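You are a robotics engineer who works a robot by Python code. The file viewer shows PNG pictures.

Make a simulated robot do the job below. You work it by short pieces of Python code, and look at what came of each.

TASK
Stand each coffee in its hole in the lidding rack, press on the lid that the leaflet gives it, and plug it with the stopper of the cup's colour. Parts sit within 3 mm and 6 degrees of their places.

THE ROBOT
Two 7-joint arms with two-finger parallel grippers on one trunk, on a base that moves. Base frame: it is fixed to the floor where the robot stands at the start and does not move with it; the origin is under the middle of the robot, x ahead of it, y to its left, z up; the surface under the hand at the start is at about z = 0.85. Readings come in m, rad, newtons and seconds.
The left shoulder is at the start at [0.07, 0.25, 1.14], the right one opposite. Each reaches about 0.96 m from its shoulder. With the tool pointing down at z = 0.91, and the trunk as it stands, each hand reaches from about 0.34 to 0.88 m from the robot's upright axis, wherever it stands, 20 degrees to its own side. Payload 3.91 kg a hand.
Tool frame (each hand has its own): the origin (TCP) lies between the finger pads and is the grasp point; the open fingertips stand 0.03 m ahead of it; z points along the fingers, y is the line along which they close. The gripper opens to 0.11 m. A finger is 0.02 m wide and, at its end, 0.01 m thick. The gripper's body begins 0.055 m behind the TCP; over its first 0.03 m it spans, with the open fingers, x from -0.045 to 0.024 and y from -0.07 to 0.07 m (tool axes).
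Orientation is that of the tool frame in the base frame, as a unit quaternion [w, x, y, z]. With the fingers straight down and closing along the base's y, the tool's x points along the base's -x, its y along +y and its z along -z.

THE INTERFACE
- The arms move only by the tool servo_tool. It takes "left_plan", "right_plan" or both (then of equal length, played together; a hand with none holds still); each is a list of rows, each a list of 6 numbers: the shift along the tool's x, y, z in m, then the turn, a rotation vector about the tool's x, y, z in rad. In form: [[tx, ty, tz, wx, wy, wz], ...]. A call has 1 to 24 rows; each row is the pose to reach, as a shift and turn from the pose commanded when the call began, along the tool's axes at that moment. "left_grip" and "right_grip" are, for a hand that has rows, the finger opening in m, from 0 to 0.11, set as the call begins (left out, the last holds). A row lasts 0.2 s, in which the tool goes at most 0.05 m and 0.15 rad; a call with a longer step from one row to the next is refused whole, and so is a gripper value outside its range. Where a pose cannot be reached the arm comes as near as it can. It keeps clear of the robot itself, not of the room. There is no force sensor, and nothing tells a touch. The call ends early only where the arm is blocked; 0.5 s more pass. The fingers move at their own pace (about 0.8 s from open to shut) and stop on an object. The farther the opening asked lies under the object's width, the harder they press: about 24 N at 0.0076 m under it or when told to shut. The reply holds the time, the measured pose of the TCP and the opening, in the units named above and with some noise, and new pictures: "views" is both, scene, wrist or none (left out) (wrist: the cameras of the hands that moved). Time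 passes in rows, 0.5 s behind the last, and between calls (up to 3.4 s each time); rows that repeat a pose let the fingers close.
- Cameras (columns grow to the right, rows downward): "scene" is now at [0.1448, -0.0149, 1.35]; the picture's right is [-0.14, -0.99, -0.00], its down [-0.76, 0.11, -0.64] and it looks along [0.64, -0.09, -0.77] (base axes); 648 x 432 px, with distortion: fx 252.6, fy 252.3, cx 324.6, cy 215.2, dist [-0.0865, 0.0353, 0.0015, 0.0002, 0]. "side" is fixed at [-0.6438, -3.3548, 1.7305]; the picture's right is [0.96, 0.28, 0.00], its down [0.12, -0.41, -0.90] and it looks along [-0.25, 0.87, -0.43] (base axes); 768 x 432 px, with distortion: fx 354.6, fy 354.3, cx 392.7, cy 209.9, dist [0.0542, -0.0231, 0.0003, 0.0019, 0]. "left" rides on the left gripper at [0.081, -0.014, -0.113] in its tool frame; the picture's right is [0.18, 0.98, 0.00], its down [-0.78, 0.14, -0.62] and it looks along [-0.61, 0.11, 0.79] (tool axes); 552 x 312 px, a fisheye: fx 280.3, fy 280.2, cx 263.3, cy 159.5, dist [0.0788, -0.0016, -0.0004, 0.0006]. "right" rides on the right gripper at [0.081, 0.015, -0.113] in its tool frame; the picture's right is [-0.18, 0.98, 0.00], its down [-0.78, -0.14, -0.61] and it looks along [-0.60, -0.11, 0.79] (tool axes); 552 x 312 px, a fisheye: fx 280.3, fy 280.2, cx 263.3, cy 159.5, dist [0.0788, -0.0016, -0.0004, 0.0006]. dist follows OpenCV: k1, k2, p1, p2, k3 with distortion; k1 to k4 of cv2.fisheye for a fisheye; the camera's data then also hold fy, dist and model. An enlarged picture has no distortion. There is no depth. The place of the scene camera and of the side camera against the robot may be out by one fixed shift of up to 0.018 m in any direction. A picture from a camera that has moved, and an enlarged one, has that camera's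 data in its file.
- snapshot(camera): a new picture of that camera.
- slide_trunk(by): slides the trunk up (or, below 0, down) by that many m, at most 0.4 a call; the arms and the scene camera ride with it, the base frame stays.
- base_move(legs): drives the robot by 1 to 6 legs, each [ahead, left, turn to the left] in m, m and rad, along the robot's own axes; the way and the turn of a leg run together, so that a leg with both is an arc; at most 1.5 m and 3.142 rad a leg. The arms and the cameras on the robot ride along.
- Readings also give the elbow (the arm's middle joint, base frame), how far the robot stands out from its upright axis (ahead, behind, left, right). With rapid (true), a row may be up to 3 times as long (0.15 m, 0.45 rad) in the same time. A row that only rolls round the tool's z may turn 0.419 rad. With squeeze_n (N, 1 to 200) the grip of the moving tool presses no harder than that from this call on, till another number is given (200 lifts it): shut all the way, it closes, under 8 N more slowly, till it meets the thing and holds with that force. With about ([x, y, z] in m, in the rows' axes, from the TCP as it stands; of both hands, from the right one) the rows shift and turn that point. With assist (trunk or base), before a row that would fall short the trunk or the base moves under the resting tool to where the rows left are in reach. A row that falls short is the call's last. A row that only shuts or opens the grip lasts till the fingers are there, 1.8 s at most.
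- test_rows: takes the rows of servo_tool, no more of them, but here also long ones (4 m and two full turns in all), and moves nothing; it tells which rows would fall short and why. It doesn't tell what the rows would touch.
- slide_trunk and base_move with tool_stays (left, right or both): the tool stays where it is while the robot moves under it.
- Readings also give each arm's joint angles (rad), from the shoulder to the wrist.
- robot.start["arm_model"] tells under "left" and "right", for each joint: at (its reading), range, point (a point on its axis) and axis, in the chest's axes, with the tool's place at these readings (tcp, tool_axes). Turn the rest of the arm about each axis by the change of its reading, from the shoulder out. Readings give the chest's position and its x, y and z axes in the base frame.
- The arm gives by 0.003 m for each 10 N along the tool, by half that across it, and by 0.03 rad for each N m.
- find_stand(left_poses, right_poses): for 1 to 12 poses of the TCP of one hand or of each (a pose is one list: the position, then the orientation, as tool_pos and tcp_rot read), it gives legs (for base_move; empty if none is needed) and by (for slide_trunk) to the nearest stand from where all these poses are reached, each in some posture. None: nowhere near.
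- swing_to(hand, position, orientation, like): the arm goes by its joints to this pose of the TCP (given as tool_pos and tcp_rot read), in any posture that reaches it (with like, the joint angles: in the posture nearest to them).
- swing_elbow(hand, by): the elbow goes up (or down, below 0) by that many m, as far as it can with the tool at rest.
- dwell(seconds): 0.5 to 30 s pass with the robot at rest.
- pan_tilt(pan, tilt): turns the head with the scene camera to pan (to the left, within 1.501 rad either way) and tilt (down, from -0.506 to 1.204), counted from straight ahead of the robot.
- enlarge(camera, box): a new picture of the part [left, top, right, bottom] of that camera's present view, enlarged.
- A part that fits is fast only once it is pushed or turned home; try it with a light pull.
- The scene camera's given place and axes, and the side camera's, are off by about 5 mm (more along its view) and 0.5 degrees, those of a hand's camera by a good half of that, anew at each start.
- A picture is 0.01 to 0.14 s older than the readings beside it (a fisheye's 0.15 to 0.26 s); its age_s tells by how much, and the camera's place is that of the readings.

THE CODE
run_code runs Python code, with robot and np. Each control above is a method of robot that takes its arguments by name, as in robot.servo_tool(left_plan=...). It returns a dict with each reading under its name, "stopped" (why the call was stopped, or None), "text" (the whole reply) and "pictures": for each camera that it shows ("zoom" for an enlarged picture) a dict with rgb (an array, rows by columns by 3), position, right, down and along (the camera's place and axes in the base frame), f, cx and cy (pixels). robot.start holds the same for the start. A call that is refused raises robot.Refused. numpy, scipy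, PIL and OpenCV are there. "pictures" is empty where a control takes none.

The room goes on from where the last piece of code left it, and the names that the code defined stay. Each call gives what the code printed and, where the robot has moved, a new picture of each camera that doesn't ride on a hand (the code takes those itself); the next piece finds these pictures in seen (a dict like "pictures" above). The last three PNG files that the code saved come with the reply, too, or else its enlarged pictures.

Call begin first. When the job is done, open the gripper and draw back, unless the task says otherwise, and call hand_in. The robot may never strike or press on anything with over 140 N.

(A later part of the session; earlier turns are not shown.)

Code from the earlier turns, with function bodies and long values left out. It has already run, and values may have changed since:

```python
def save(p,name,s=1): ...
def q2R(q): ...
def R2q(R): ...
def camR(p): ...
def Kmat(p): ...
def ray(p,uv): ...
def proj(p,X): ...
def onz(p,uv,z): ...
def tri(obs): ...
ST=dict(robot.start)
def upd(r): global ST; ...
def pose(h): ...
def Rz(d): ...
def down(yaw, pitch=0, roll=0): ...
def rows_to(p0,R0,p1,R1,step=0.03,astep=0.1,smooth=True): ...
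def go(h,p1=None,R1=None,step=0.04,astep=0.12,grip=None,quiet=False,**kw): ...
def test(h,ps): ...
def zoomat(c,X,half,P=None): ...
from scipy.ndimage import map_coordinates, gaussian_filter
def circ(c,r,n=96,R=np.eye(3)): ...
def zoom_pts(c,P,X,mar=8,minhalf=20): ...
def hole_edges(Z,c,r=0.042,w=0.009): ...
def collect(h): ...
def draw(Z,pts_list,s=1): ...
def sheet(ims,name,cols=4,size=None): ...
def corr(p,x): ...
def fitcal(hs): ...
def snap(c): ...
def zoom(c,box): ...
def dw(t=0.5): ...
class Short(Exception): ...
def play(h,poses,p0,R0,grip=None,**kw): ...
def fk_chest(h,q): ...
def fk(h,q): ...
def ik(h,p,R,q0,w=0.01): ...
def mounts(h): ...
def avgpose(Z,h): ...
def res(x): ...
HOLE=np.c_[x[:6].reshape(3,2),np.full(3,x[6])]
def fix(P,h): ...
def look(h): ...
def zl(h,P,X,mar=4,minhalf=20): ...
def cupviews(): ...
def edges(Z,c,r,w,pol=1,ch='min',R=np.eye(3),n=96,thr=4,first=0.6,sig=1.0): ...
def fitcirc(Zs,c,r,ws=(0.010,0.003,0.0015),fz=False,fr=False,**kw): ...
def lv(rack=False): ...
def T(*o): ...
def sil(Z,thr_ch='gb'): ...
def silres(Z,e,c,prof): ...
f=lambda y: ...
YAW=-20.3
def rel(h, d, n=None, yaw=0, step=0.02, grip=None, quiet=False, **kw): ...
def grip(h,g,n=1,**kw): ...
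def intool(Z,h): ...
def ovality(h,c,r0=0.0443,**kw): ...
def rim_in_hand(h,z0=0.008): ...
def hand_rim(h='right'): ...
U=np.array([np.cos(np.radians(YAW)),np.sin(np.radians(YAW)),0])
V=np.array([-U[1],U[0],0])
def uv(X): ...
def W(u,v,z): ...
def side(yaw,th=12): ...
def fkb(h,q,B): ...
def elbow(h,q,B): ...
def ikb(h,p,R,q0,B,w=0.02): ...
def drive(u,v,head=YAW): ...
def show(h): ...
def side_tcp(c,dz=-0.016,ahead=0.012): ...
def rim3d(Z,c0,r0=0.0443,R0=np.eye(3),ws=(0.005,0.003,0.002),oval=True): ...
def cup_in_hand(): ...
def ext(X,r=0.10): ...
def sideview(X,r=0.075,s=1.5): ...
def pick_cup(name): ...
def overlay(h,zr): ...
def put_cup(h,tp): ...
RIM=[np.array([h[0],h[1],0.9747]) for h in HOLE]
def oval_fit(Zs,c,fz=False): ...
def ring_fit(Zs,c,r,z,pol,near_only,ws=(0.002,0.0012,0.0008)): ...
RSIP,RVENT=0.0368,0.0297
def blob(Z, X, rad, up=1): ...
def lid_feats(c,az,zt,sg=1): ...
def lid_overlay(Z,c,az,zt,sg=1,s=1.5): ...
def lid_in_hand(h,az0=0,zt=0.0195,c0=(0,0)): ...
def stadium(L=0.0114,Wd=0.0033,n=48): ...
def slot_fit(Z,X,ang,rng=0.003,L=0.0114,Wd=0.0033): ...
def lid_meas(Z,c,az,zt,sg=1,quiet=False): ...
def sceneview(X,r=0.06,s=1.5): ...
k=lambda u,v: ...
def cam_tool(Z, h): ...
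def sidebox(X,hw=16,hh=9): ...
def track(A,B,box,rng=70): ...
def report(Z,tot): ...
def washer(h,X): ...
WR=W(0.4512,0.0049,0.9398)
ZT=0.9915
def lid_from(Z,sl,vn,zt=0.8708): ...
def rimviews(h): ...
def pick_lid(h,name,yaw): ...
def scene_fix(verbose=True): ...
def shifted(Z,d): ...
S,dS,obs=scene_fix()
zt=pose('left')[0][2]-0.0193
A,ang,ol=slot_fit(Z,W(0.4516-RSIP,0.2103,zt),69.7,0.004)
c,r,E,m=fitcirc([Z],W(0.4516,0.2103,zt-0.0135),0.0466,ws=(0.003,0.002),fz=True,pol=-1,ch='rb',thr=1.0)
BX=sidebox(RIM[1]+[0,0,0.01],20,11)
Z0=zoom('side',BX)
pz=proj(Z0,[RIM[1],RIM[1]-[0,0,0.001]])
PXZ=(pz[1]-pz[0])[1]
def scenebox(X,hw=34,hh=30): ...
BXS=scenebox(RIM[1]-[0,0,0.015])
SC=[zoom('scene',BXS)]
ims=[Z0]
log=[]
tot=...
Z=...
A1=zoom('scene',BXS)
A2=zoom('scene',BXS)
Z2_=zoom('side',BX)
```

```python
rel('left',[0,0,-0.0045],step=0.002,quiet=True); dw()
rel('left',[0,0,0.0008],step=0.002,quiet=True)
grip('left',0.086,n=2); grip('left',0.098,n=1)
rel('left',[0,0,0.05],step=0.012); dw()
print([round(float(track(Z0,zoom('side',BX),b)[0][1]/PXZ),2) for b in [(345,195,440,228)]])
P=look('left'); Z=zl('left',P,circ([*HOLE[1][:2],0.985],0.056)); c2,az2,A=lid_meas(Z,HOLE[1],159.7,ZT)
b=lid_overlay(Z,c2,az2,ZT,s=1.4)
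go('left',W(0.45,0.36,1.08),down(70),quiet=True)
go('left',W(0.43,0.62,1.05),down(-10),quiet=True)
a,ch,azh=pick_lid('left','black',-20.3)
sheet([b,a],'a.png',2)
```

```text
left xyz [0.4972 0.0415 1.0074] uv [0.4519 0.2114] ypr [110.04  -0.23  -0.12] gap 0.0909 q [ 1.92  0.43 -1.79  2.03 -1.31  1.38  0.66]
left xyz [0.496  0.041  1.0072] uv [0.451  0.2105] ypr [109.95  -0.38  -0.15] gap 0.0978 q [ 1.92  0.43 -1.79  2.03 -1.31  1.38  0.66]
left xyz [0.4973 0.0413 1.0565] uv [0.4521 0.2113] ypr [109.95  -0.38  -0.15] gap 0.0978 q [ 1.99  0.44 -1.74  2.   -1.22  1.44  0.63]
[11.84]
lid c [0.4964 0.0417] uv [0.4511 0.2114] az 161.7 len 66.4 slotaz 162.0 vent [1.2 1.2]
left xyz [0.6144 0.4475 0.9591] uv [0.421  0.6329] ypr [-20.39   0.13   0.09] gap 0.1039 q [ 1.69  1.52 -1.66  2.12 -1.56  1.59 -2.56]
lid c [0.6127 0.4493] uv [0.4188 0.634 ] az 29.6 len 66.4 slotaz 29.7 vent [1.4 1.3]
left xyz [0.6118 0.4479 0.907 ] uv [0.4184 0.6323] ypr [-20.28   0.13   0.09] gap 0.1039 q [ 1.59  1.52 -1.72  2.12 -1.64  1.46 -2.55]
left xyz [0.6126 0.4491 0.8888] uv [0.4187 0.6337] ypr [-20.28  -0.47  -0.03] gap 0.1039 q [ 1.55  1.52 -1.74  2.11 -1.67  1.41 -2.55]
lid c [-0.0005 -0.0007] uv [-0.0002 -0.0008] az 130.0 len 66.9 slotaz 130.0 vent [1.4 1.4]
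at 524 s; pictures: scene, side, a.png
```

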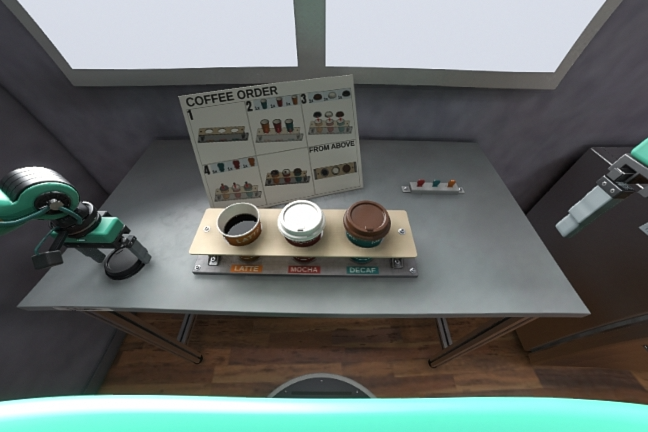

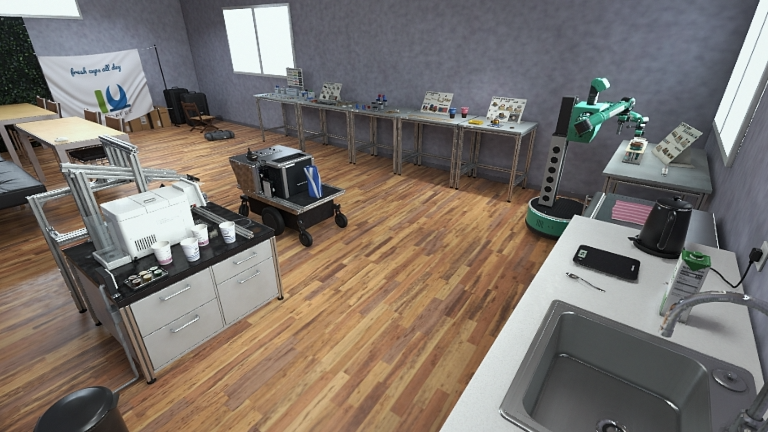

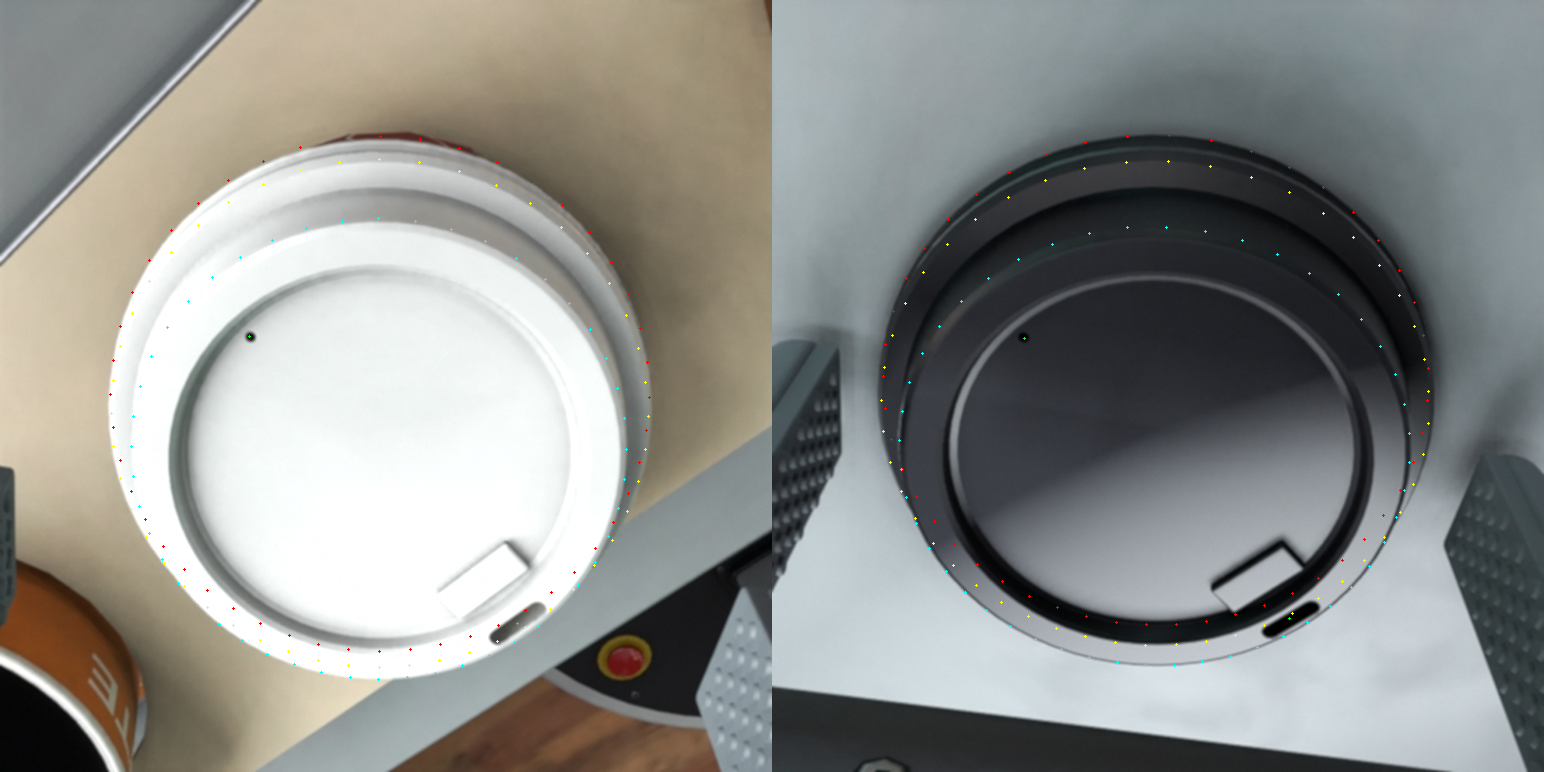

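```python
grip('left',0.087,n=2); grip('left',0.0775,n=3); dw()
a,ch,azh=lid_in_hand('left',az0=azh)
rel('left',[0,0,0.03],step=0.01); dw()
b,_,_=lid_in_hand('left',az0=azh)
go('left',W(0.42,0.62,1.05),down(0),quiet=True)
go('left',W(0.44,0.52,1.07),down(40),quiet=True)
PY=159.7-(180-azh); print(PY); RP=down(PY)
tp=W(0.4512,0.3378,0)-RP@[ch[0],ch[1],0]
go('left',tp+[0,0,1.065],RP); dw()
go('left',tp+[0,0,1.023],RP,step=0.01); dw()
c_,_,_=lid_in_hand('left',az0=azh)
sideview(RIM[0],0.06,2).save('a.png')
S,dS,obs=scene_fix()
Z=shifted(zoom_pts('scene',S,circ(RIM[0]+0.007*V,0.06),2,minhalf=5),dS)
zt=pose('left')[0][2]-0.0190
A,ang,ol=slot_fit(Z,W(0.4516-RSIP,0.3378,zt),69.7,0.004); print('slot',uv(A),ang)
draw(Z,[(proj(Z,ol),'blue'),(proj(Z,circ(HOLE[0],0.0409)),'red'),(proj(Z,circ(W(0.4522,0.3378,0.9747),0.0443)),'yellow'),(proj(Z,circ(W(0.4516,0.3378,zt-0.0199),0.0468)),'lime')],2).save('b.png')
c_.save('c.png')
```

```text
left xyz [0.6126 0.4493 0.889 ] uv [0.4187 0.6339] ypr [-20.28  -0.34   0.06] gap 0.0865 q [ 1.55  1.52 -1.73  2.11 -1.67  1.41 -2.55]
left xyz [0.6127 0.4496 0.8889] uv [0.4187 0.6342] ypr [-20.28  -0.23   0.04] gap 0.0805 q [ 1.55  1.52 -1.73  2.11 -1.67  1.41 -2.56]
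lid c [-0.0006  0.0004] uv [-0.0007  0.0002] az 129.8 len 67.0 slotaz 130.0 vent [1.4 1.4]
left xyz [0.6124 0.4498 0.9208] uv [0.4183 0.6343] ypr [-20.28  -0.23   0.04] gap 0.0805 q [ 1.59  1.53 -1.68  2.12 -1.62  1.48 -2.56]
lid c [0.0002 0.0009] uv [-0.0001  0.0009] az 131.2 len 67.2 slotaz 130.0 vent [7.2 2.9]
109.50648589052017
left xyz [0.5411 0.1604 1.0647] uv [0.4518 0.3382] ypr [109.12   0.04   0.25] gap 0.0805 q [ 1.84  0.79 -1.56  2.13 -1.3   1.64  0.46]
left xyz [0.5423 0.1601 1.0238] uv [0.4531 0.3383] ypr [109.63  -0.09   0.07] gap 0.0805 q [ 1.77  0.8  -1.59  2.16 -1.39  1.59  0.48]
lid c [-0.0003  0.0002] uv [-0.0004  0.0001] az 129.9 len 66.4 slotaz 128.8 vent [1.3 1.2]
washer [[0.4469 0.0158 0.9398]] 0.007338454879241456 0.22982362576776452
washer [[0.4501 0.4201 0.9398]] 0.007241418369104711 0.13998906093812313
shift [[-0.0016 -0.0087  0.0059]]
slot [[0.4172 0.3381 1.0048]] 69.81491070018508
at 539 s; pictures: scene, side, a.png, b.png, c.png
```

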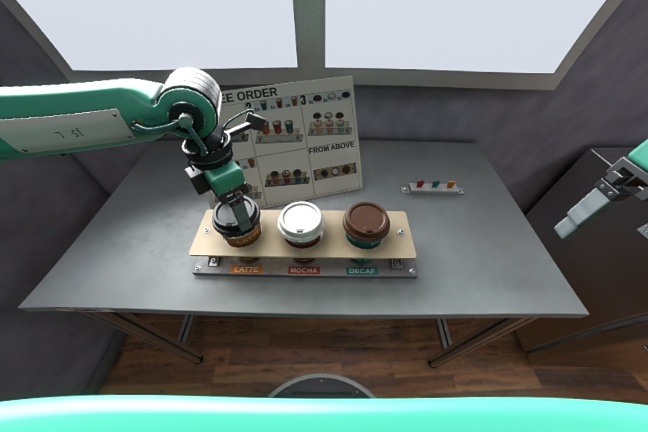

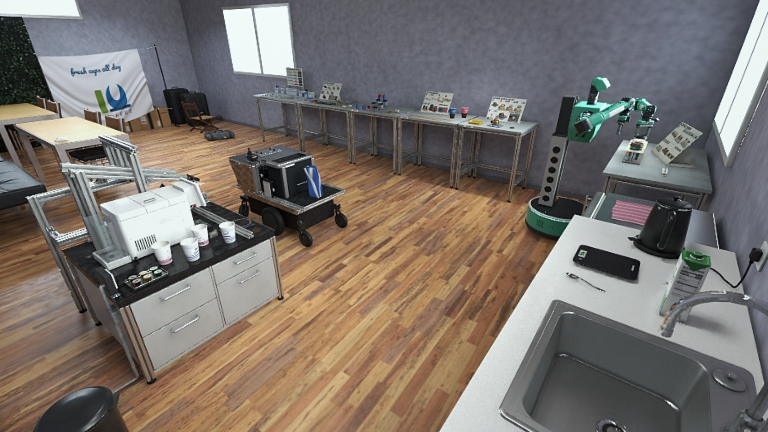

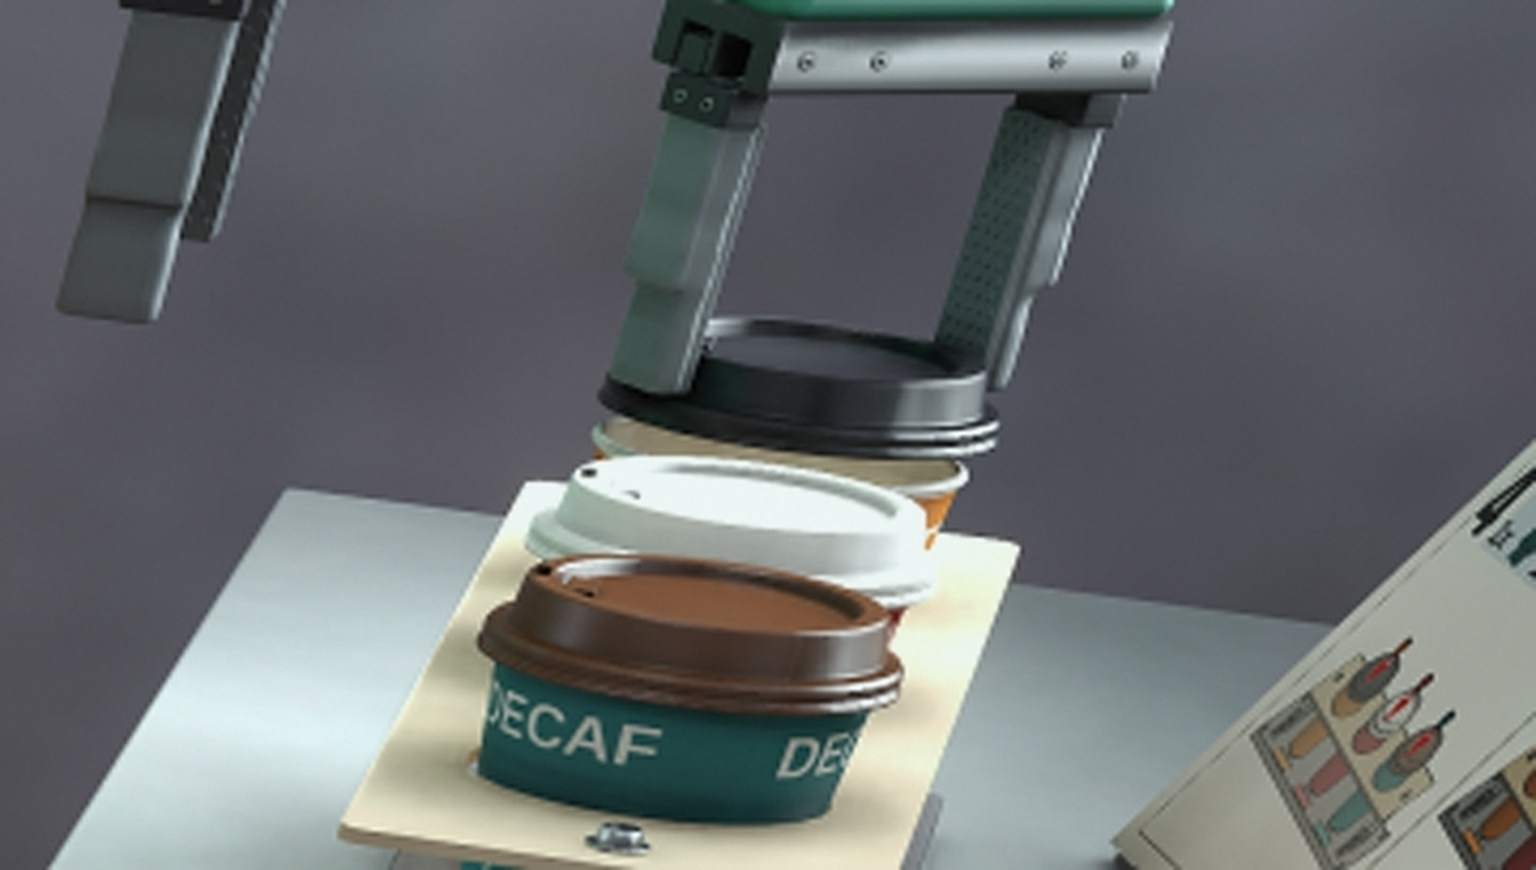

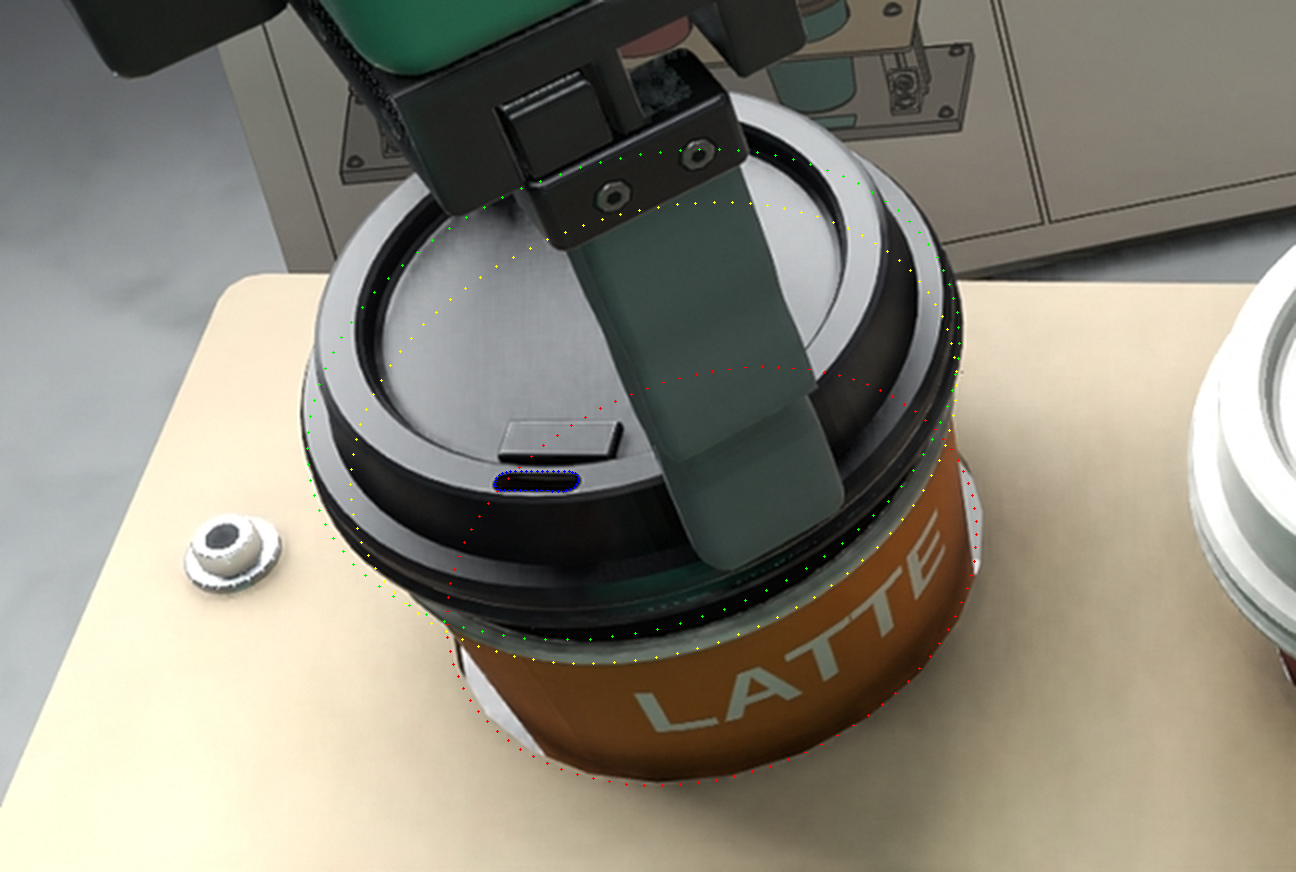

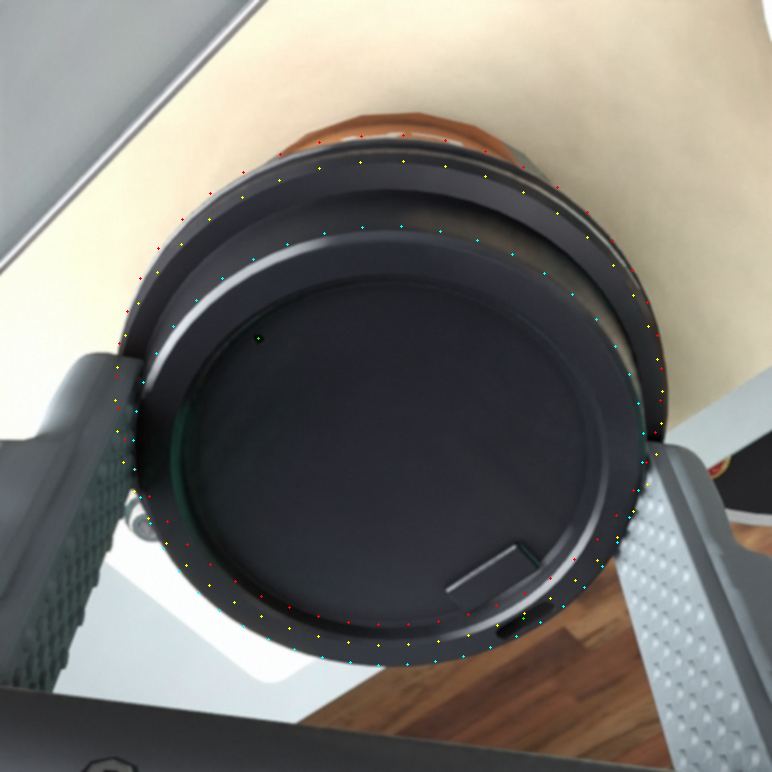

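```python
rel('left',-0.0016*U-0.0002*V,step=0.002,quiet=True); dw()
BX=sidebox(RIM[0]+[0,0,0.01],20,11); Z0=zoom('side',BX); save(Z0,'b.png')
pz=proj(Z0,[RIM[0],RIM[0]-[0,0,0.001]]); PXZ=(pz[1]-pz[0])[1]
BXS=scenebox(RIM[0]-[0,0,0.015]); SC=[zoom('scene',BXS)]
ims=[Z0]; tot=0; log=[]; TB=[(320,25,560,80),(350,180,440,215)]
for dz in (0.007,0.003,0.003,0.003,0.003,0.003,0.002,0.002):
    rel('left',[0,0,-dz],step=0.002,quiet=True); dw(); tot+=dz; ims.append(zoom('side',BX)); log.append(tot)
    print(round(tot*1000),uv(pose('left')[0]),ST['left_finger_gap'],[round(float(track(Z0,ims[-1],b)[0][1]/PXZ),2) for b in TB])
    if tot>0.0125 and pose('left')[0][2]>1.0145: print('high, stop'); break
SC.append(zoom('scene',BXS))
sheet([ims[2],ims[3],ims[5],ims[-1]],'a.png',2); sheet(SC,'c.png',2)
```

```text
7 [[0.4496 0.3372 1.0163]] 0.0805 [8.14, 7.91]
10 [[0.4502 0.3396 1.0136]] 0.0805 [10.81, 10.55]
13 [[0.4507 0.3386 1.0111]] 0.0805 [13.61, 13.23]
16 [[0.4514 0.3386 1.0097]] 0.0805 [14.91, 14.36]
19 [[0.4498 0.3379 1.0093]] 0.0803 [15.51, 14.43]
22 [[0.4504 0.3375 1.0078]] 0.0802 [16.24, 14.47]
24 [[0.4502 0.3374 1.0077]] 0.0804 [16.31, 14.51]
26 [[0.4503 0.3374 1.0076]] 0.0804 [16.45, 14.53]
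at 551 s; pictures: scene, side, b.png, a.png, c.png
```

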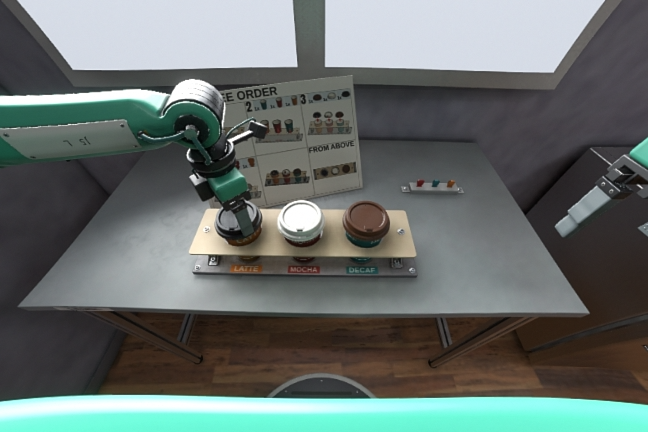

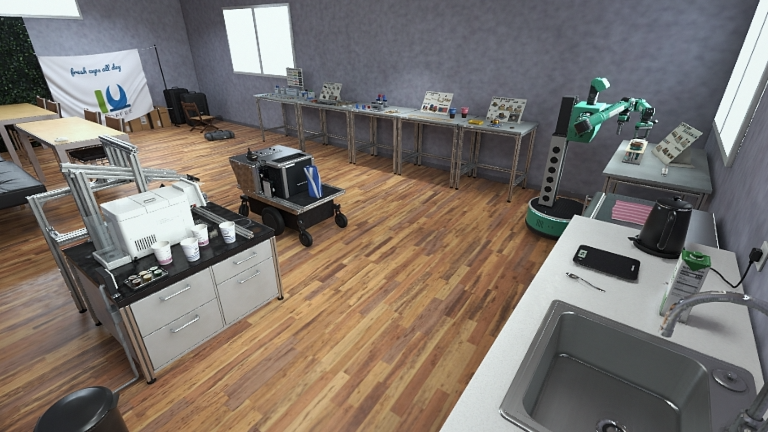

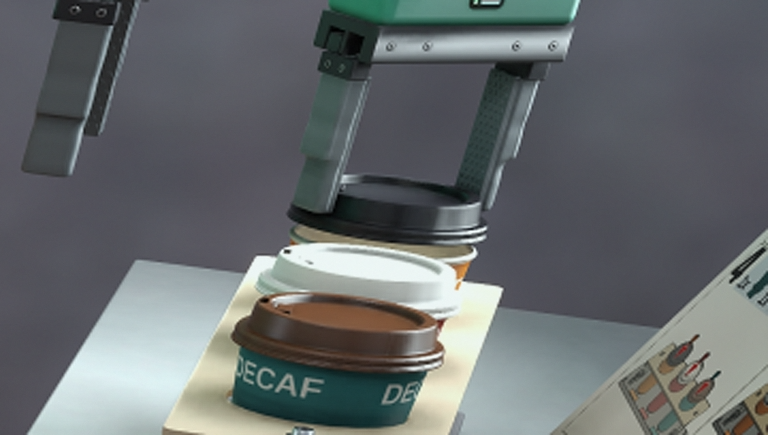

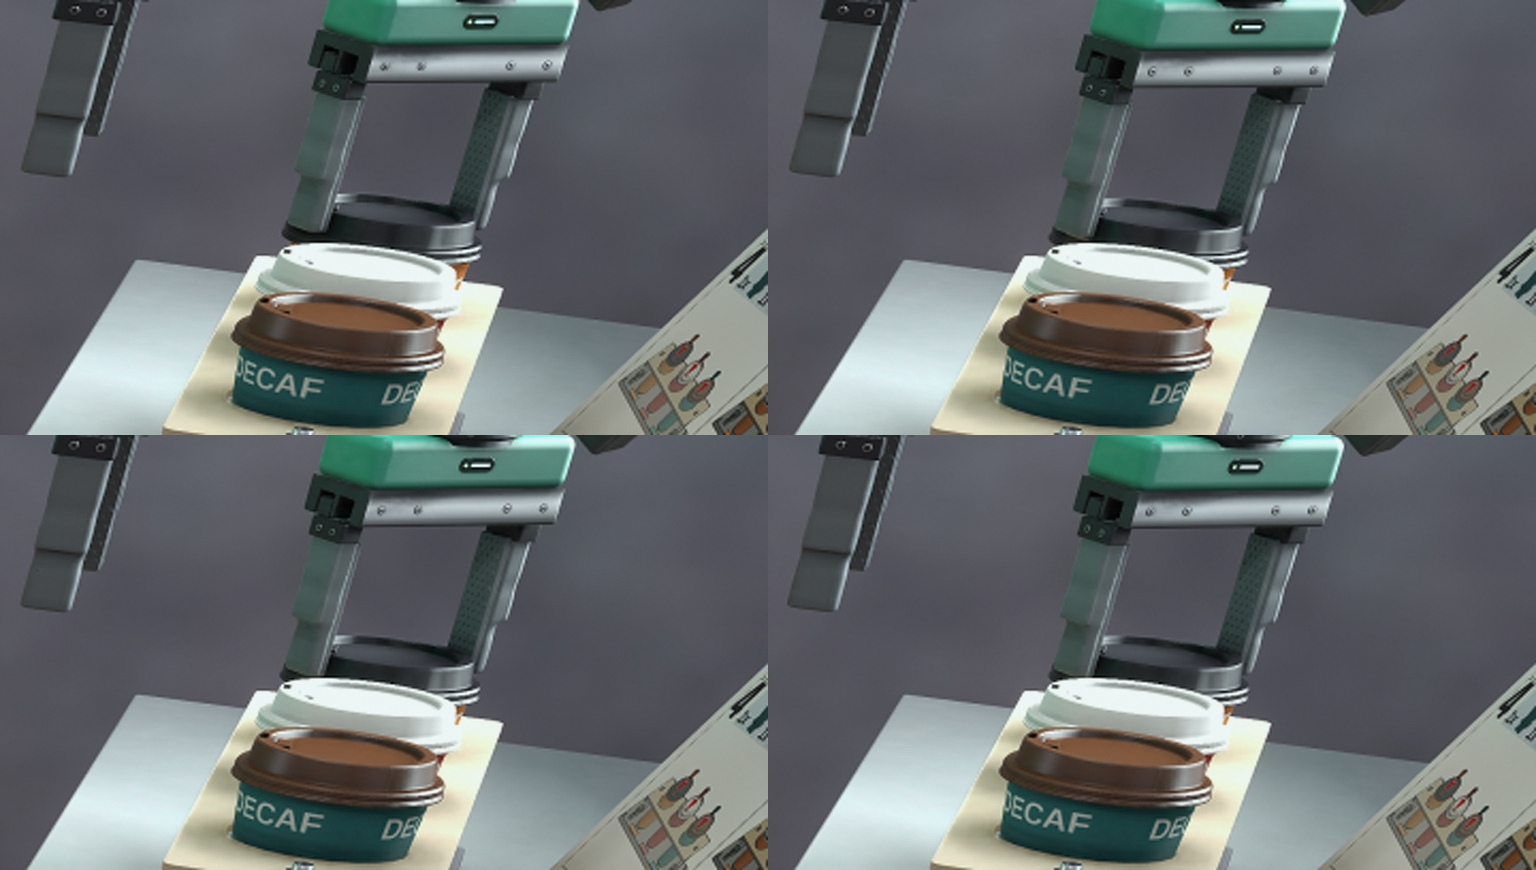

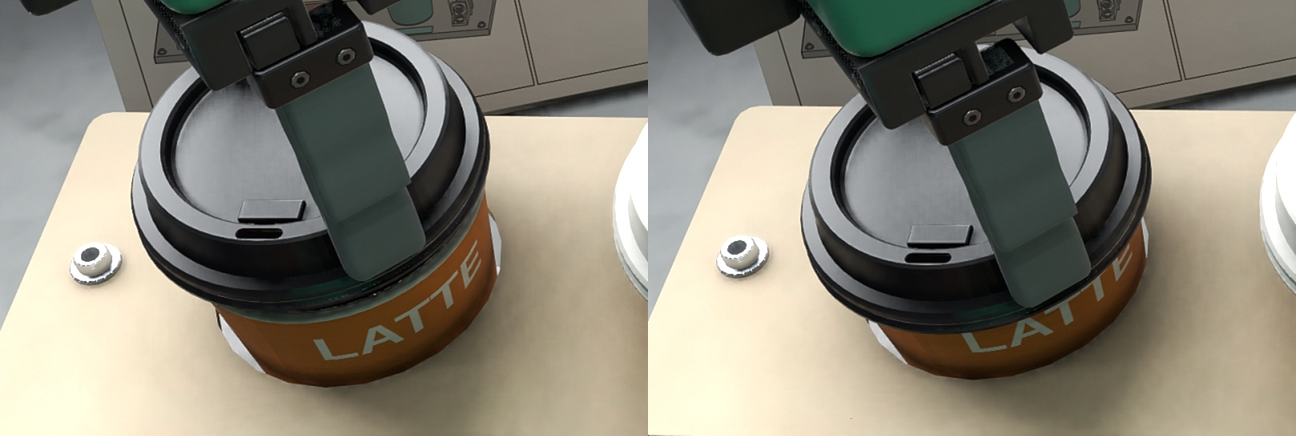

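```python
rel('left',[0,0,-0.001],step=0.002,quiet=True); dw()
rel('left',[0,0,0.0110],step=0.002); dw(); A1=zoom('scene',BXS); print([round(float(track(Z0,zoom('side',BX),b)[0][1]/PXZ),2) for b in TB])
rel('left',[0,0,0.0035],step=0.002); dw(); A2=zoom('scene',BXS); print([round(float(track(Z0,zoom('side',BX),b)[0][1]/PXZ),2) for b in TB])
for nm,b in [('slot',(245,220,330,275)),('text',(315,333,400,362)),('screw',(60,230,130,290))]: print(nm,track(A1,A2,b,20))
sheet([draw(A1,[],1.4),draw(A2,[],1.4)],'a.png',2)
```

```text
left xyz [0.5395 0.1613 1.0075] uv [0.45   0.3385] ypr [109.63  -0.03   0.16] gap 0.0804 q [ 1.76  0.8  -1.62  2.17 -1.42  1.56  0.48]
[16.02, 14.36]
left xyz [0.5402 0.1607 1.0108] uv [0.4509 0.3381] ypr [109.54  -0.19   0.13] gap 0.0804 q [ 1.76  0.8  -1.62  2.17 -1.41  1.57  0.48]
[14.55, 12.86]
slot (array([-0.1684, -3.7565], dtype=float32), 0.9865058064460754)
text (array([-0.4208, -3.1501], dtype=float32), 0.9838932156562805)
screw (array([0.4808, 0.2866], dtype=float32), 0.9723141193389893)
at 555 s; pictures: scene, side, a.png
```

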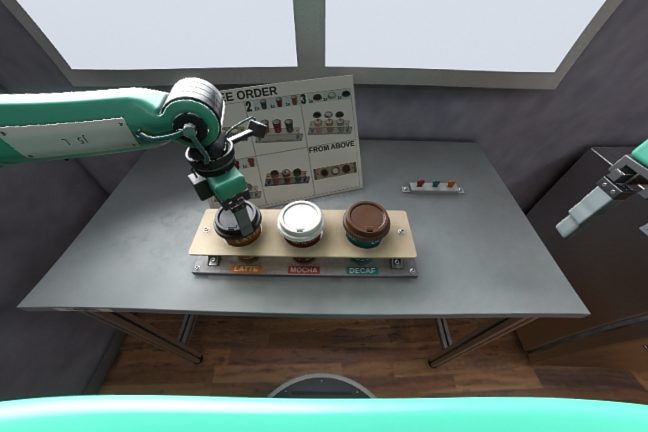

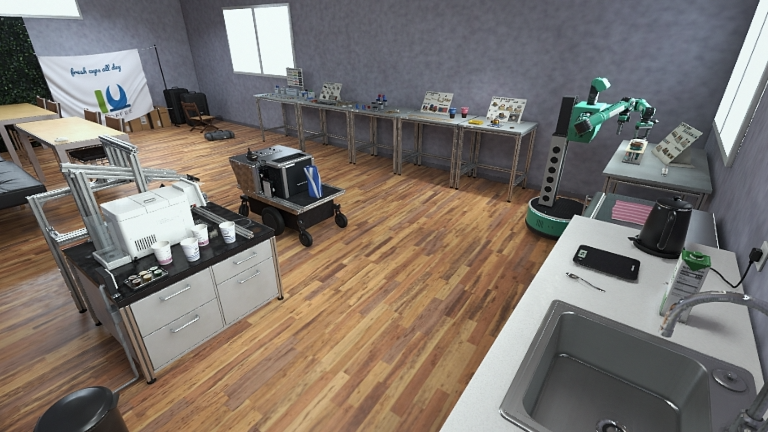

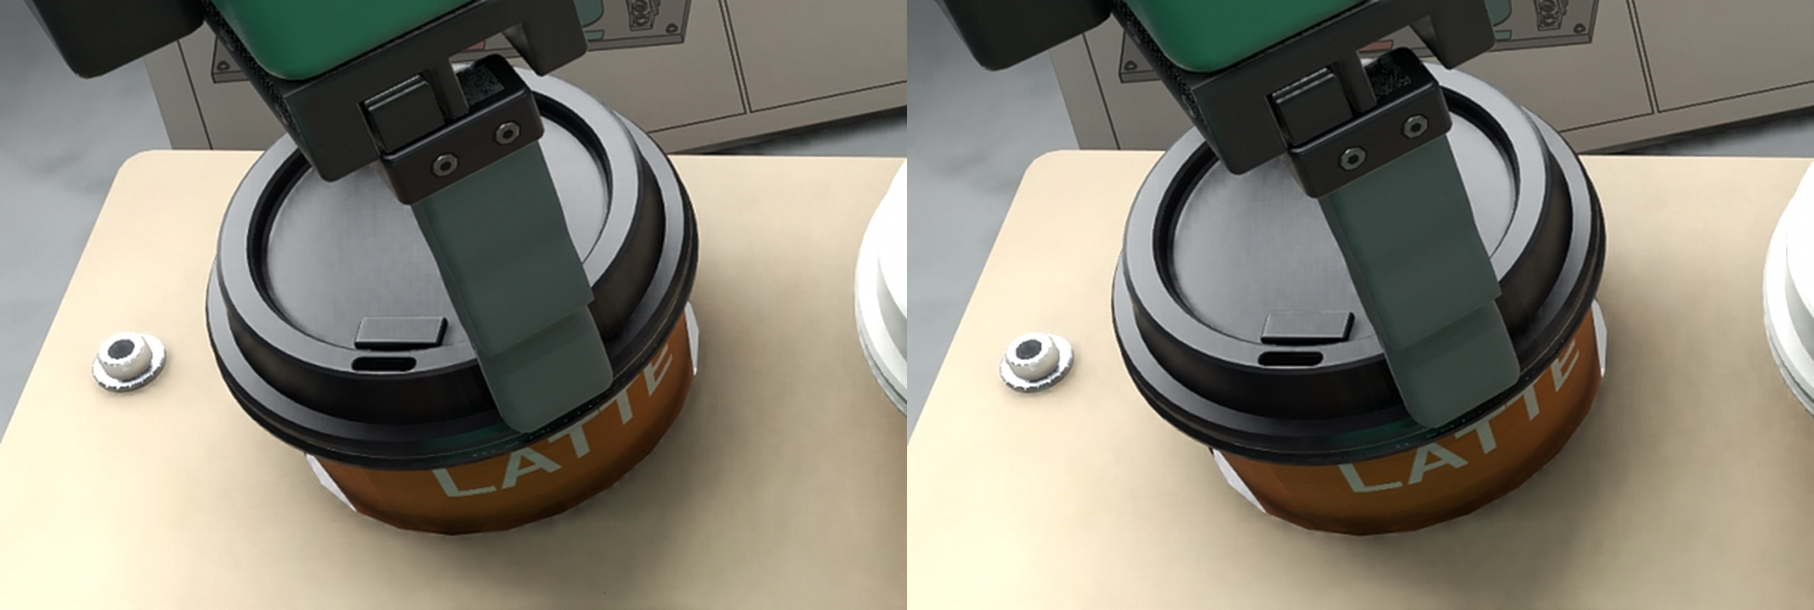

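```python
rel('left',[0,0,-0.0030],step=0.002,quiet=True); dw(); print([round(float(track(Z0,zoom('side',BX),b)[0][1]/PXZ),2) for b in TB])
grip('left',0.098,n=3)
rel('left',[0,0,0.05],step=0.012); dw(); print([round(float(track(Z0,zoom('side',BX),b)[0][1]/PXZ),2) for b in TB[1:]])
go('left',W(0.44,0.50,1.10),down(60),quiet=True)
go('left',W(0.40,0.64,1.12),down(10),quiet=True)
go('right',W(0.44,-0.02,1.12),down(YAW),quiet=True,grip=0.11)
LV=[[],[],[]]
def lidviews(h='right'):
    dw(); P=look(h)
    for j,c in enumerate(HOLE):
        c=np.array([c[0],c[1],ZT]); q=proj(P,circ(c,0.04))
        if q[:,0].min()<0 or q[:,0].max()>552 or q[:,1].min()<0 or q[:,1].max()>175: continue
        Z=zl(h,P,circ(c-[0,0,0.006],0.054)); print(j,end=' '); r=lid_meas(Z,c,159.7,ZT); LV[j].append((Z,r))
for v in (0.082,0.21,0.338):
    go('right',W(0.451,v,1.07),down(YAW),quiet=True); lidviews()
sheet([lid_overlay(Z,r[0],r[1],ZT,s=1) for v in LV for Z,r in v],'a.png',3,500)
```

```text
[16.14, 14.39]
left xyz [0.5403 0.1604 1.009 ] uv [0.4511 0.3379] ypr [109.63  -0.23  -0.12] gap 0.0984 q [ 1.76  0.8  -1.62  2.17 -1.42  1.57  0.48]
left xyz [0.5391 0.1629 1.0585] uv [0.4491 0.3398] ypr [109.63  -0.23  -0.12] gap 0.0984 q [ 1.84  0.79 -1.57  2.14 -1.31  1.63  0.47]
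[14.36]
1 lid c [0.4954 0.0412] uv [0.4504 0.2105] az 161.5 len 66.2 slotaz 161.8 vent [1.2 1.1]
2 lid c [ 0.4522 -0.0789] uv [0.4515 0.0829] az 160.1 len 66.3 slotaz 159.8 vent [1.5 1.3]
0 lid c [0.5412 0.1598] uv [0.4521 0.3376] az 160.0 len 63.2 slotaz 158.4 vent [1.2 1.1]
1 lid c [0.497  0.0405] uv [0.452  0.2104] az 159.3 len 69.6 slotaz 162.0 vent [6.9 2.7]
2 lid c [ 0.4525 -0.0773] uv [0.4513 0.0845] az 160.0 len 66.6 slotaz 158.2 vent [1.4 1.2]
0 lid c [0.54  0.161] uv [0.4506 0.3384] az 160.1 len 66.2 slotaz 159.9 vent [1.3 1. ]
1 lid c [0.4971 0.0408] uv [0.4521 0.2107] az 158.2 len 69.6 slotaz 162.0 vent [7.  2.7]
at 574 s; pictures: scene, side, a.png
```

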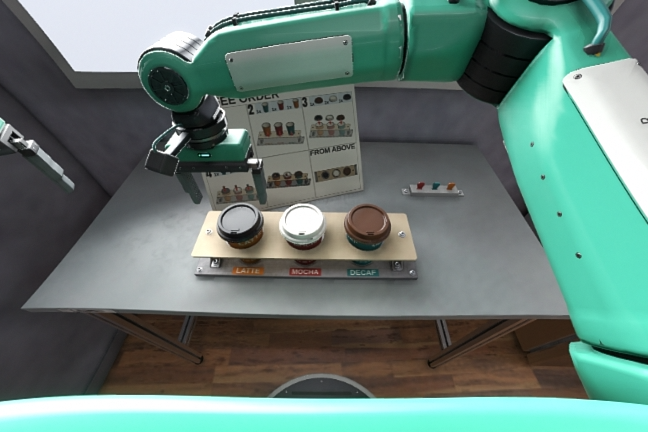

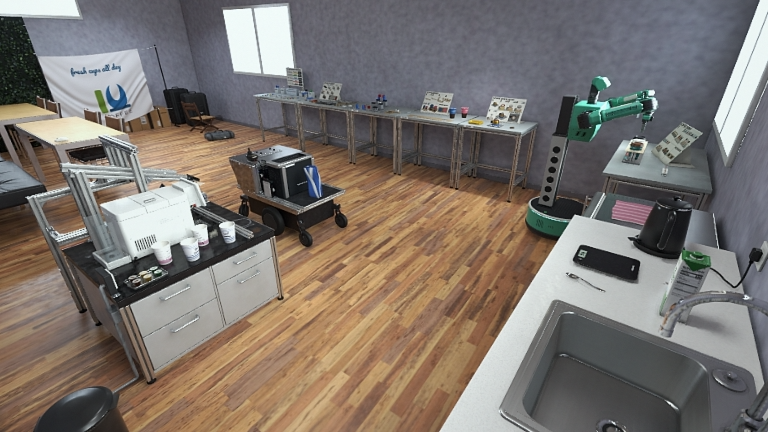

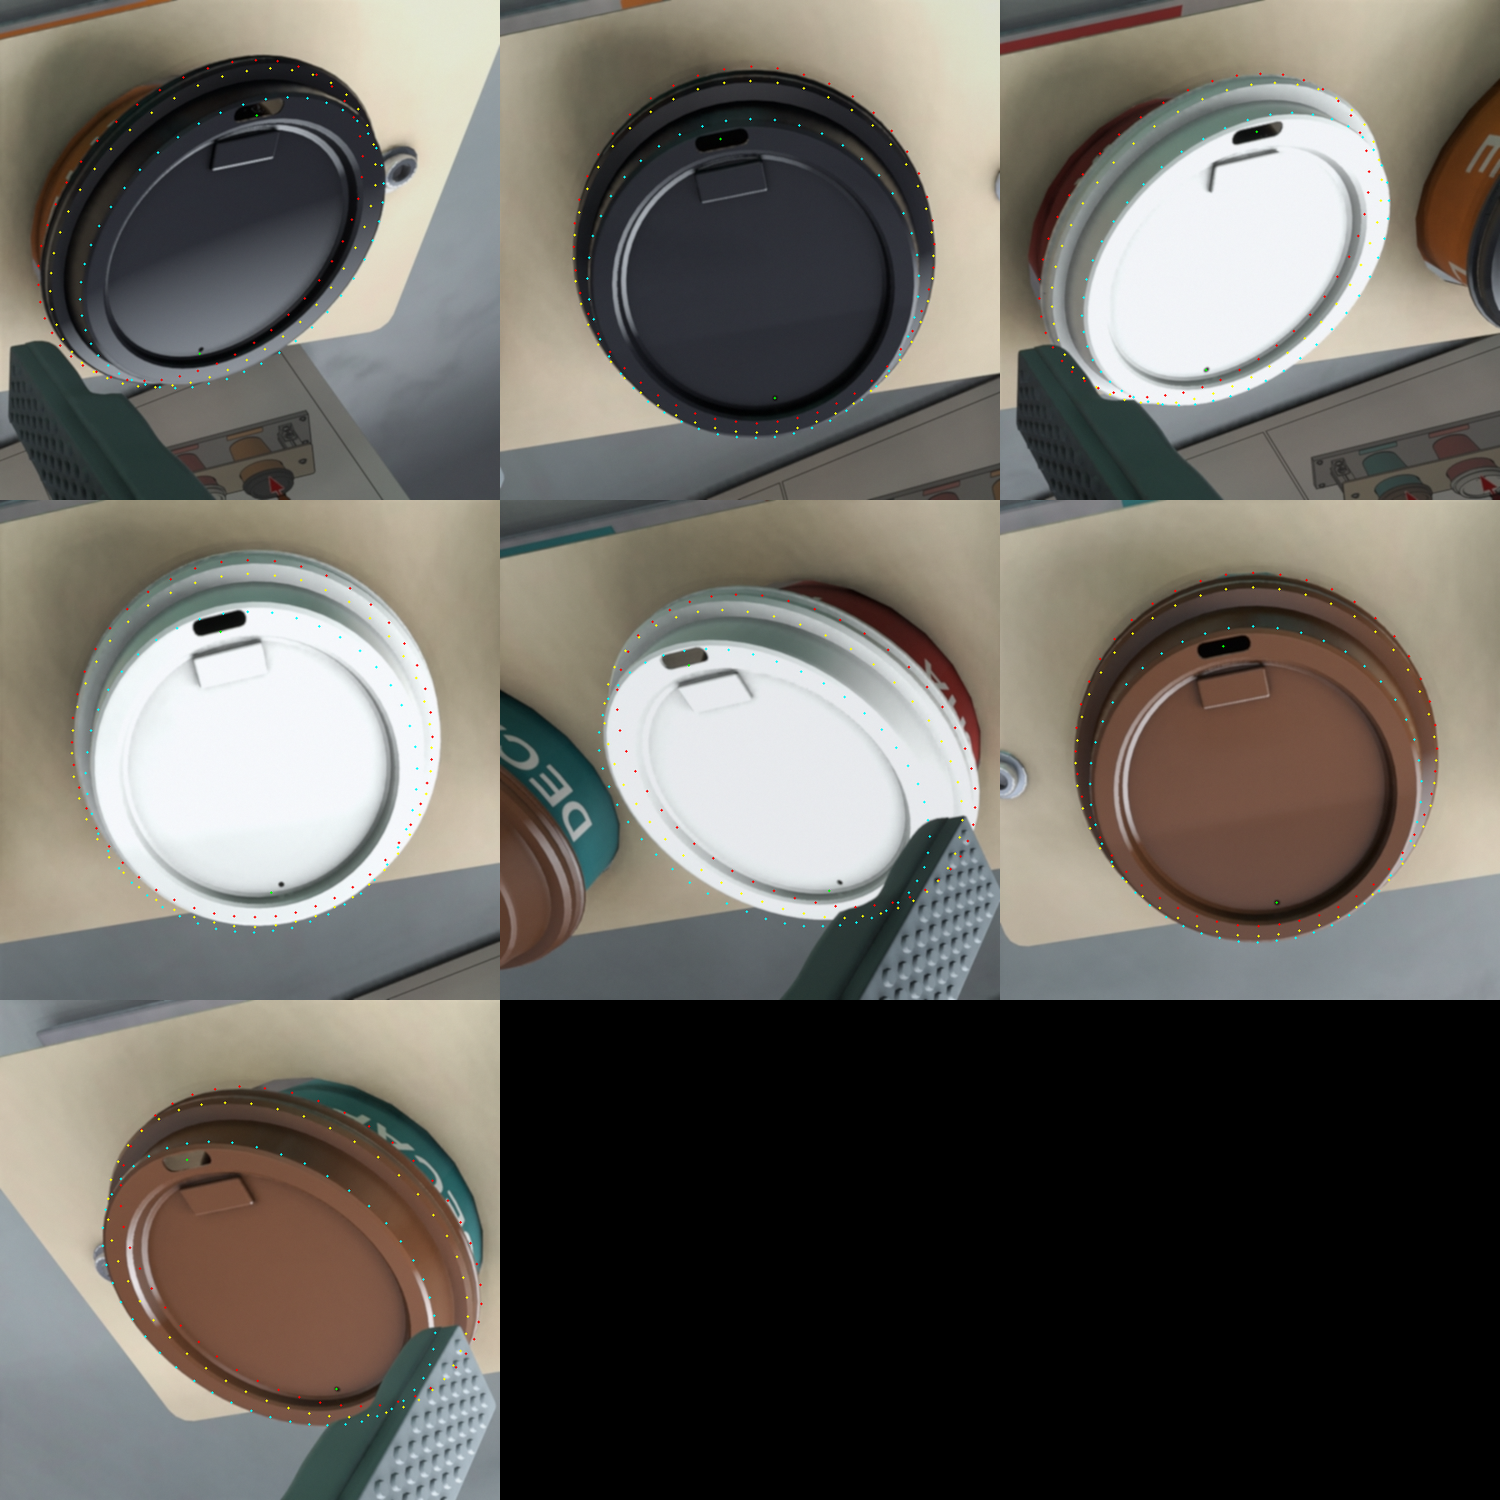

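```python
go('right',W(0.4506,0.2105,1.05),down(YAW),grip=0.100,quiet=True)
go('right',W(0.4506,0.2105,1.0118),down(YAW),step=0.01); dw()
def lid_meas(Z,c,az,zt,sg=1,quiet=False):
    a,b=lid_feats(c,az,zt,sg); A,ang,ol=slot_fit(Z,a,az+90)
    b=np.r_[(A[:2]+(b-a)[:2]),b[2]]
    # vent: small dark dot, by a centre-surround filter
    n=121; s=np.linspace(-.0045,.0045,n); gx,gy=np.meshgrid(s,s); q=proj(Z,np.c_[gx.ravel()+b[0],gy.ravel()+b[1],np.full(n*n,b[2])])
    g=map_coordinates(Z['rgb'].astype(float).mean(2),[q[:,1],q[:,0]],order=1,mode='nearest').reshape(n,n)
    g=gaussian_filter(g,5); gyy,gyx=np.gradient(np.gradient(g,axis=0)); gxx=np.gradient(np.gradient(g,axis=1),axis=1); det=gxx*gyy-gyx**2; det[np.hypot(gx,gy)>0.0035]=-1e9
    k=np.unravel_index(np.argmax(det),g.shape); B=np.array([b[0]+gx[k],b[1]+gy[k],b[2]])
    d=(A-B)[:2]; L_=np.linalg.norm(d); az2=np.degrees(np.arctan2(d[1],d[0])); c2=B[:2]+d*RVENT/(RSIP+RVENT)
    if not quiet: print('lid c',c2,'uv',uv([*c2,0])[0,:2],'az %.1f len %.1f slotaz %.1f slot uv'%(az2,L_*1000,ang-90),uv(A)[0,:2])
    return c2,az2,A
a,ch,azh=lid_in_hand('right',az0=-2,zt=0.0203)
grip('right',0.087,n=2); grip('right',0.0775,n=3); dw()
b,ch,azh=lid_in_hand('right',az0=-2,zt=0.0203)
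rel('right',[0,0,0.003],step=0.002,quiet=True)
rel('right',0.0006*U-0.0004*V,yaw=azh,step=0.002); dw()
rel('right',[0,0,-0.0035],step=0.002); dw()
grip('right',0.098,n=3)
rel('right',[0,0,0.05],step=0.012); lidviews()
sheet([a,lid_overlay(LV[1][-1][0],*LV[1][-1][1][:2],ZT,s=1.4)],'a.png',2)
```

```text
right xyz [0.4941 0.0417 1.0117] uv [0.4489 0.2105] ypr [-20.51  -0.25  -0.07] gap 0.0999 q [ 1.92  0.24 -1.78  1.92  1.84 -1.34  1.62]
lid c [0.0002 0.0003] uv [0.0001 0.0003] az -2.4 len 65.7 slotaz -2.3 slot uv [0.0347 0.0115]
right xyz [0.4953 0.0419 1.0111] uv [0.45   0.2111] ypr [-20.51  -0.13  -0.09] gap 0.0868 q [ 1.92  0.24 -1.78  1.92  1.84 -1.34  1.62]
right xyz [0.4953 0.042  1.0112] uv [0.45   0.2112] ypr [-20.62  -0.13  -0.09] gap 0.0808 q [ 1.92  0.24 -1.78  1.91  1.84 -1.35  1.62]
lid c [-0.0001 -0.0001] uv [-0.0001 -0.0001] az -2.4 len 66.1 slotaz -2.3 slot uv [0.0347 0.0111]
right xyz [0.4972 0.0419 1.0136] uv [0.4518 0.2118] ypr [-22.6    0.11  -0.02] gap 0.0808 q [ 1.92  0.25 -1.78  1.91  1.85 -1.35  1.65]
right xyz [0.4967 0.0412 1.0114] uv [0.4516 0.211 ] ypr [-22.6    0.11  -0.02] gap 0.0808 q [ 1.91  0.25 -1.79  1.91  1.84 -1.34  1.65]
right xyz [0.4975 0.0411 1.0106] uv [0.4523 0.2111] ypr [-22.49   0.09  -0.13] gap 0.0974 q [ 1.91  0.24 -1.79  1.91  1.84 -1.34  1.65]
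right xyz [0.4971 0.0407 1.0603] uv [0.4521 0.2106] ypr [-22.49   0.09  -0.13] gap 0.0974 q [ 1.96  0.26 -1.72  1.88  1.92 -1.42  1.62]
0 lid c [0.541  0.1592] uv [0.4522 0.337 ] az 160.1 len 63.3 slotaz 158.4 slot uv [0.4172 0.3368]
1 lid c [0.4968 0.0409] uv [0.4518 0.2107] az 159.8 len 66.3 slotaz 159.6 slot uv [0.4151 0.2107]
2 lid c [ 0.4525 -0.0788] uv [0.4517 0.0831] az 160.7 len 66.7 slotaz 159.6 slot uv [0.4148 0.0825]
at 586 s; pictures: scene, side, a.png
```

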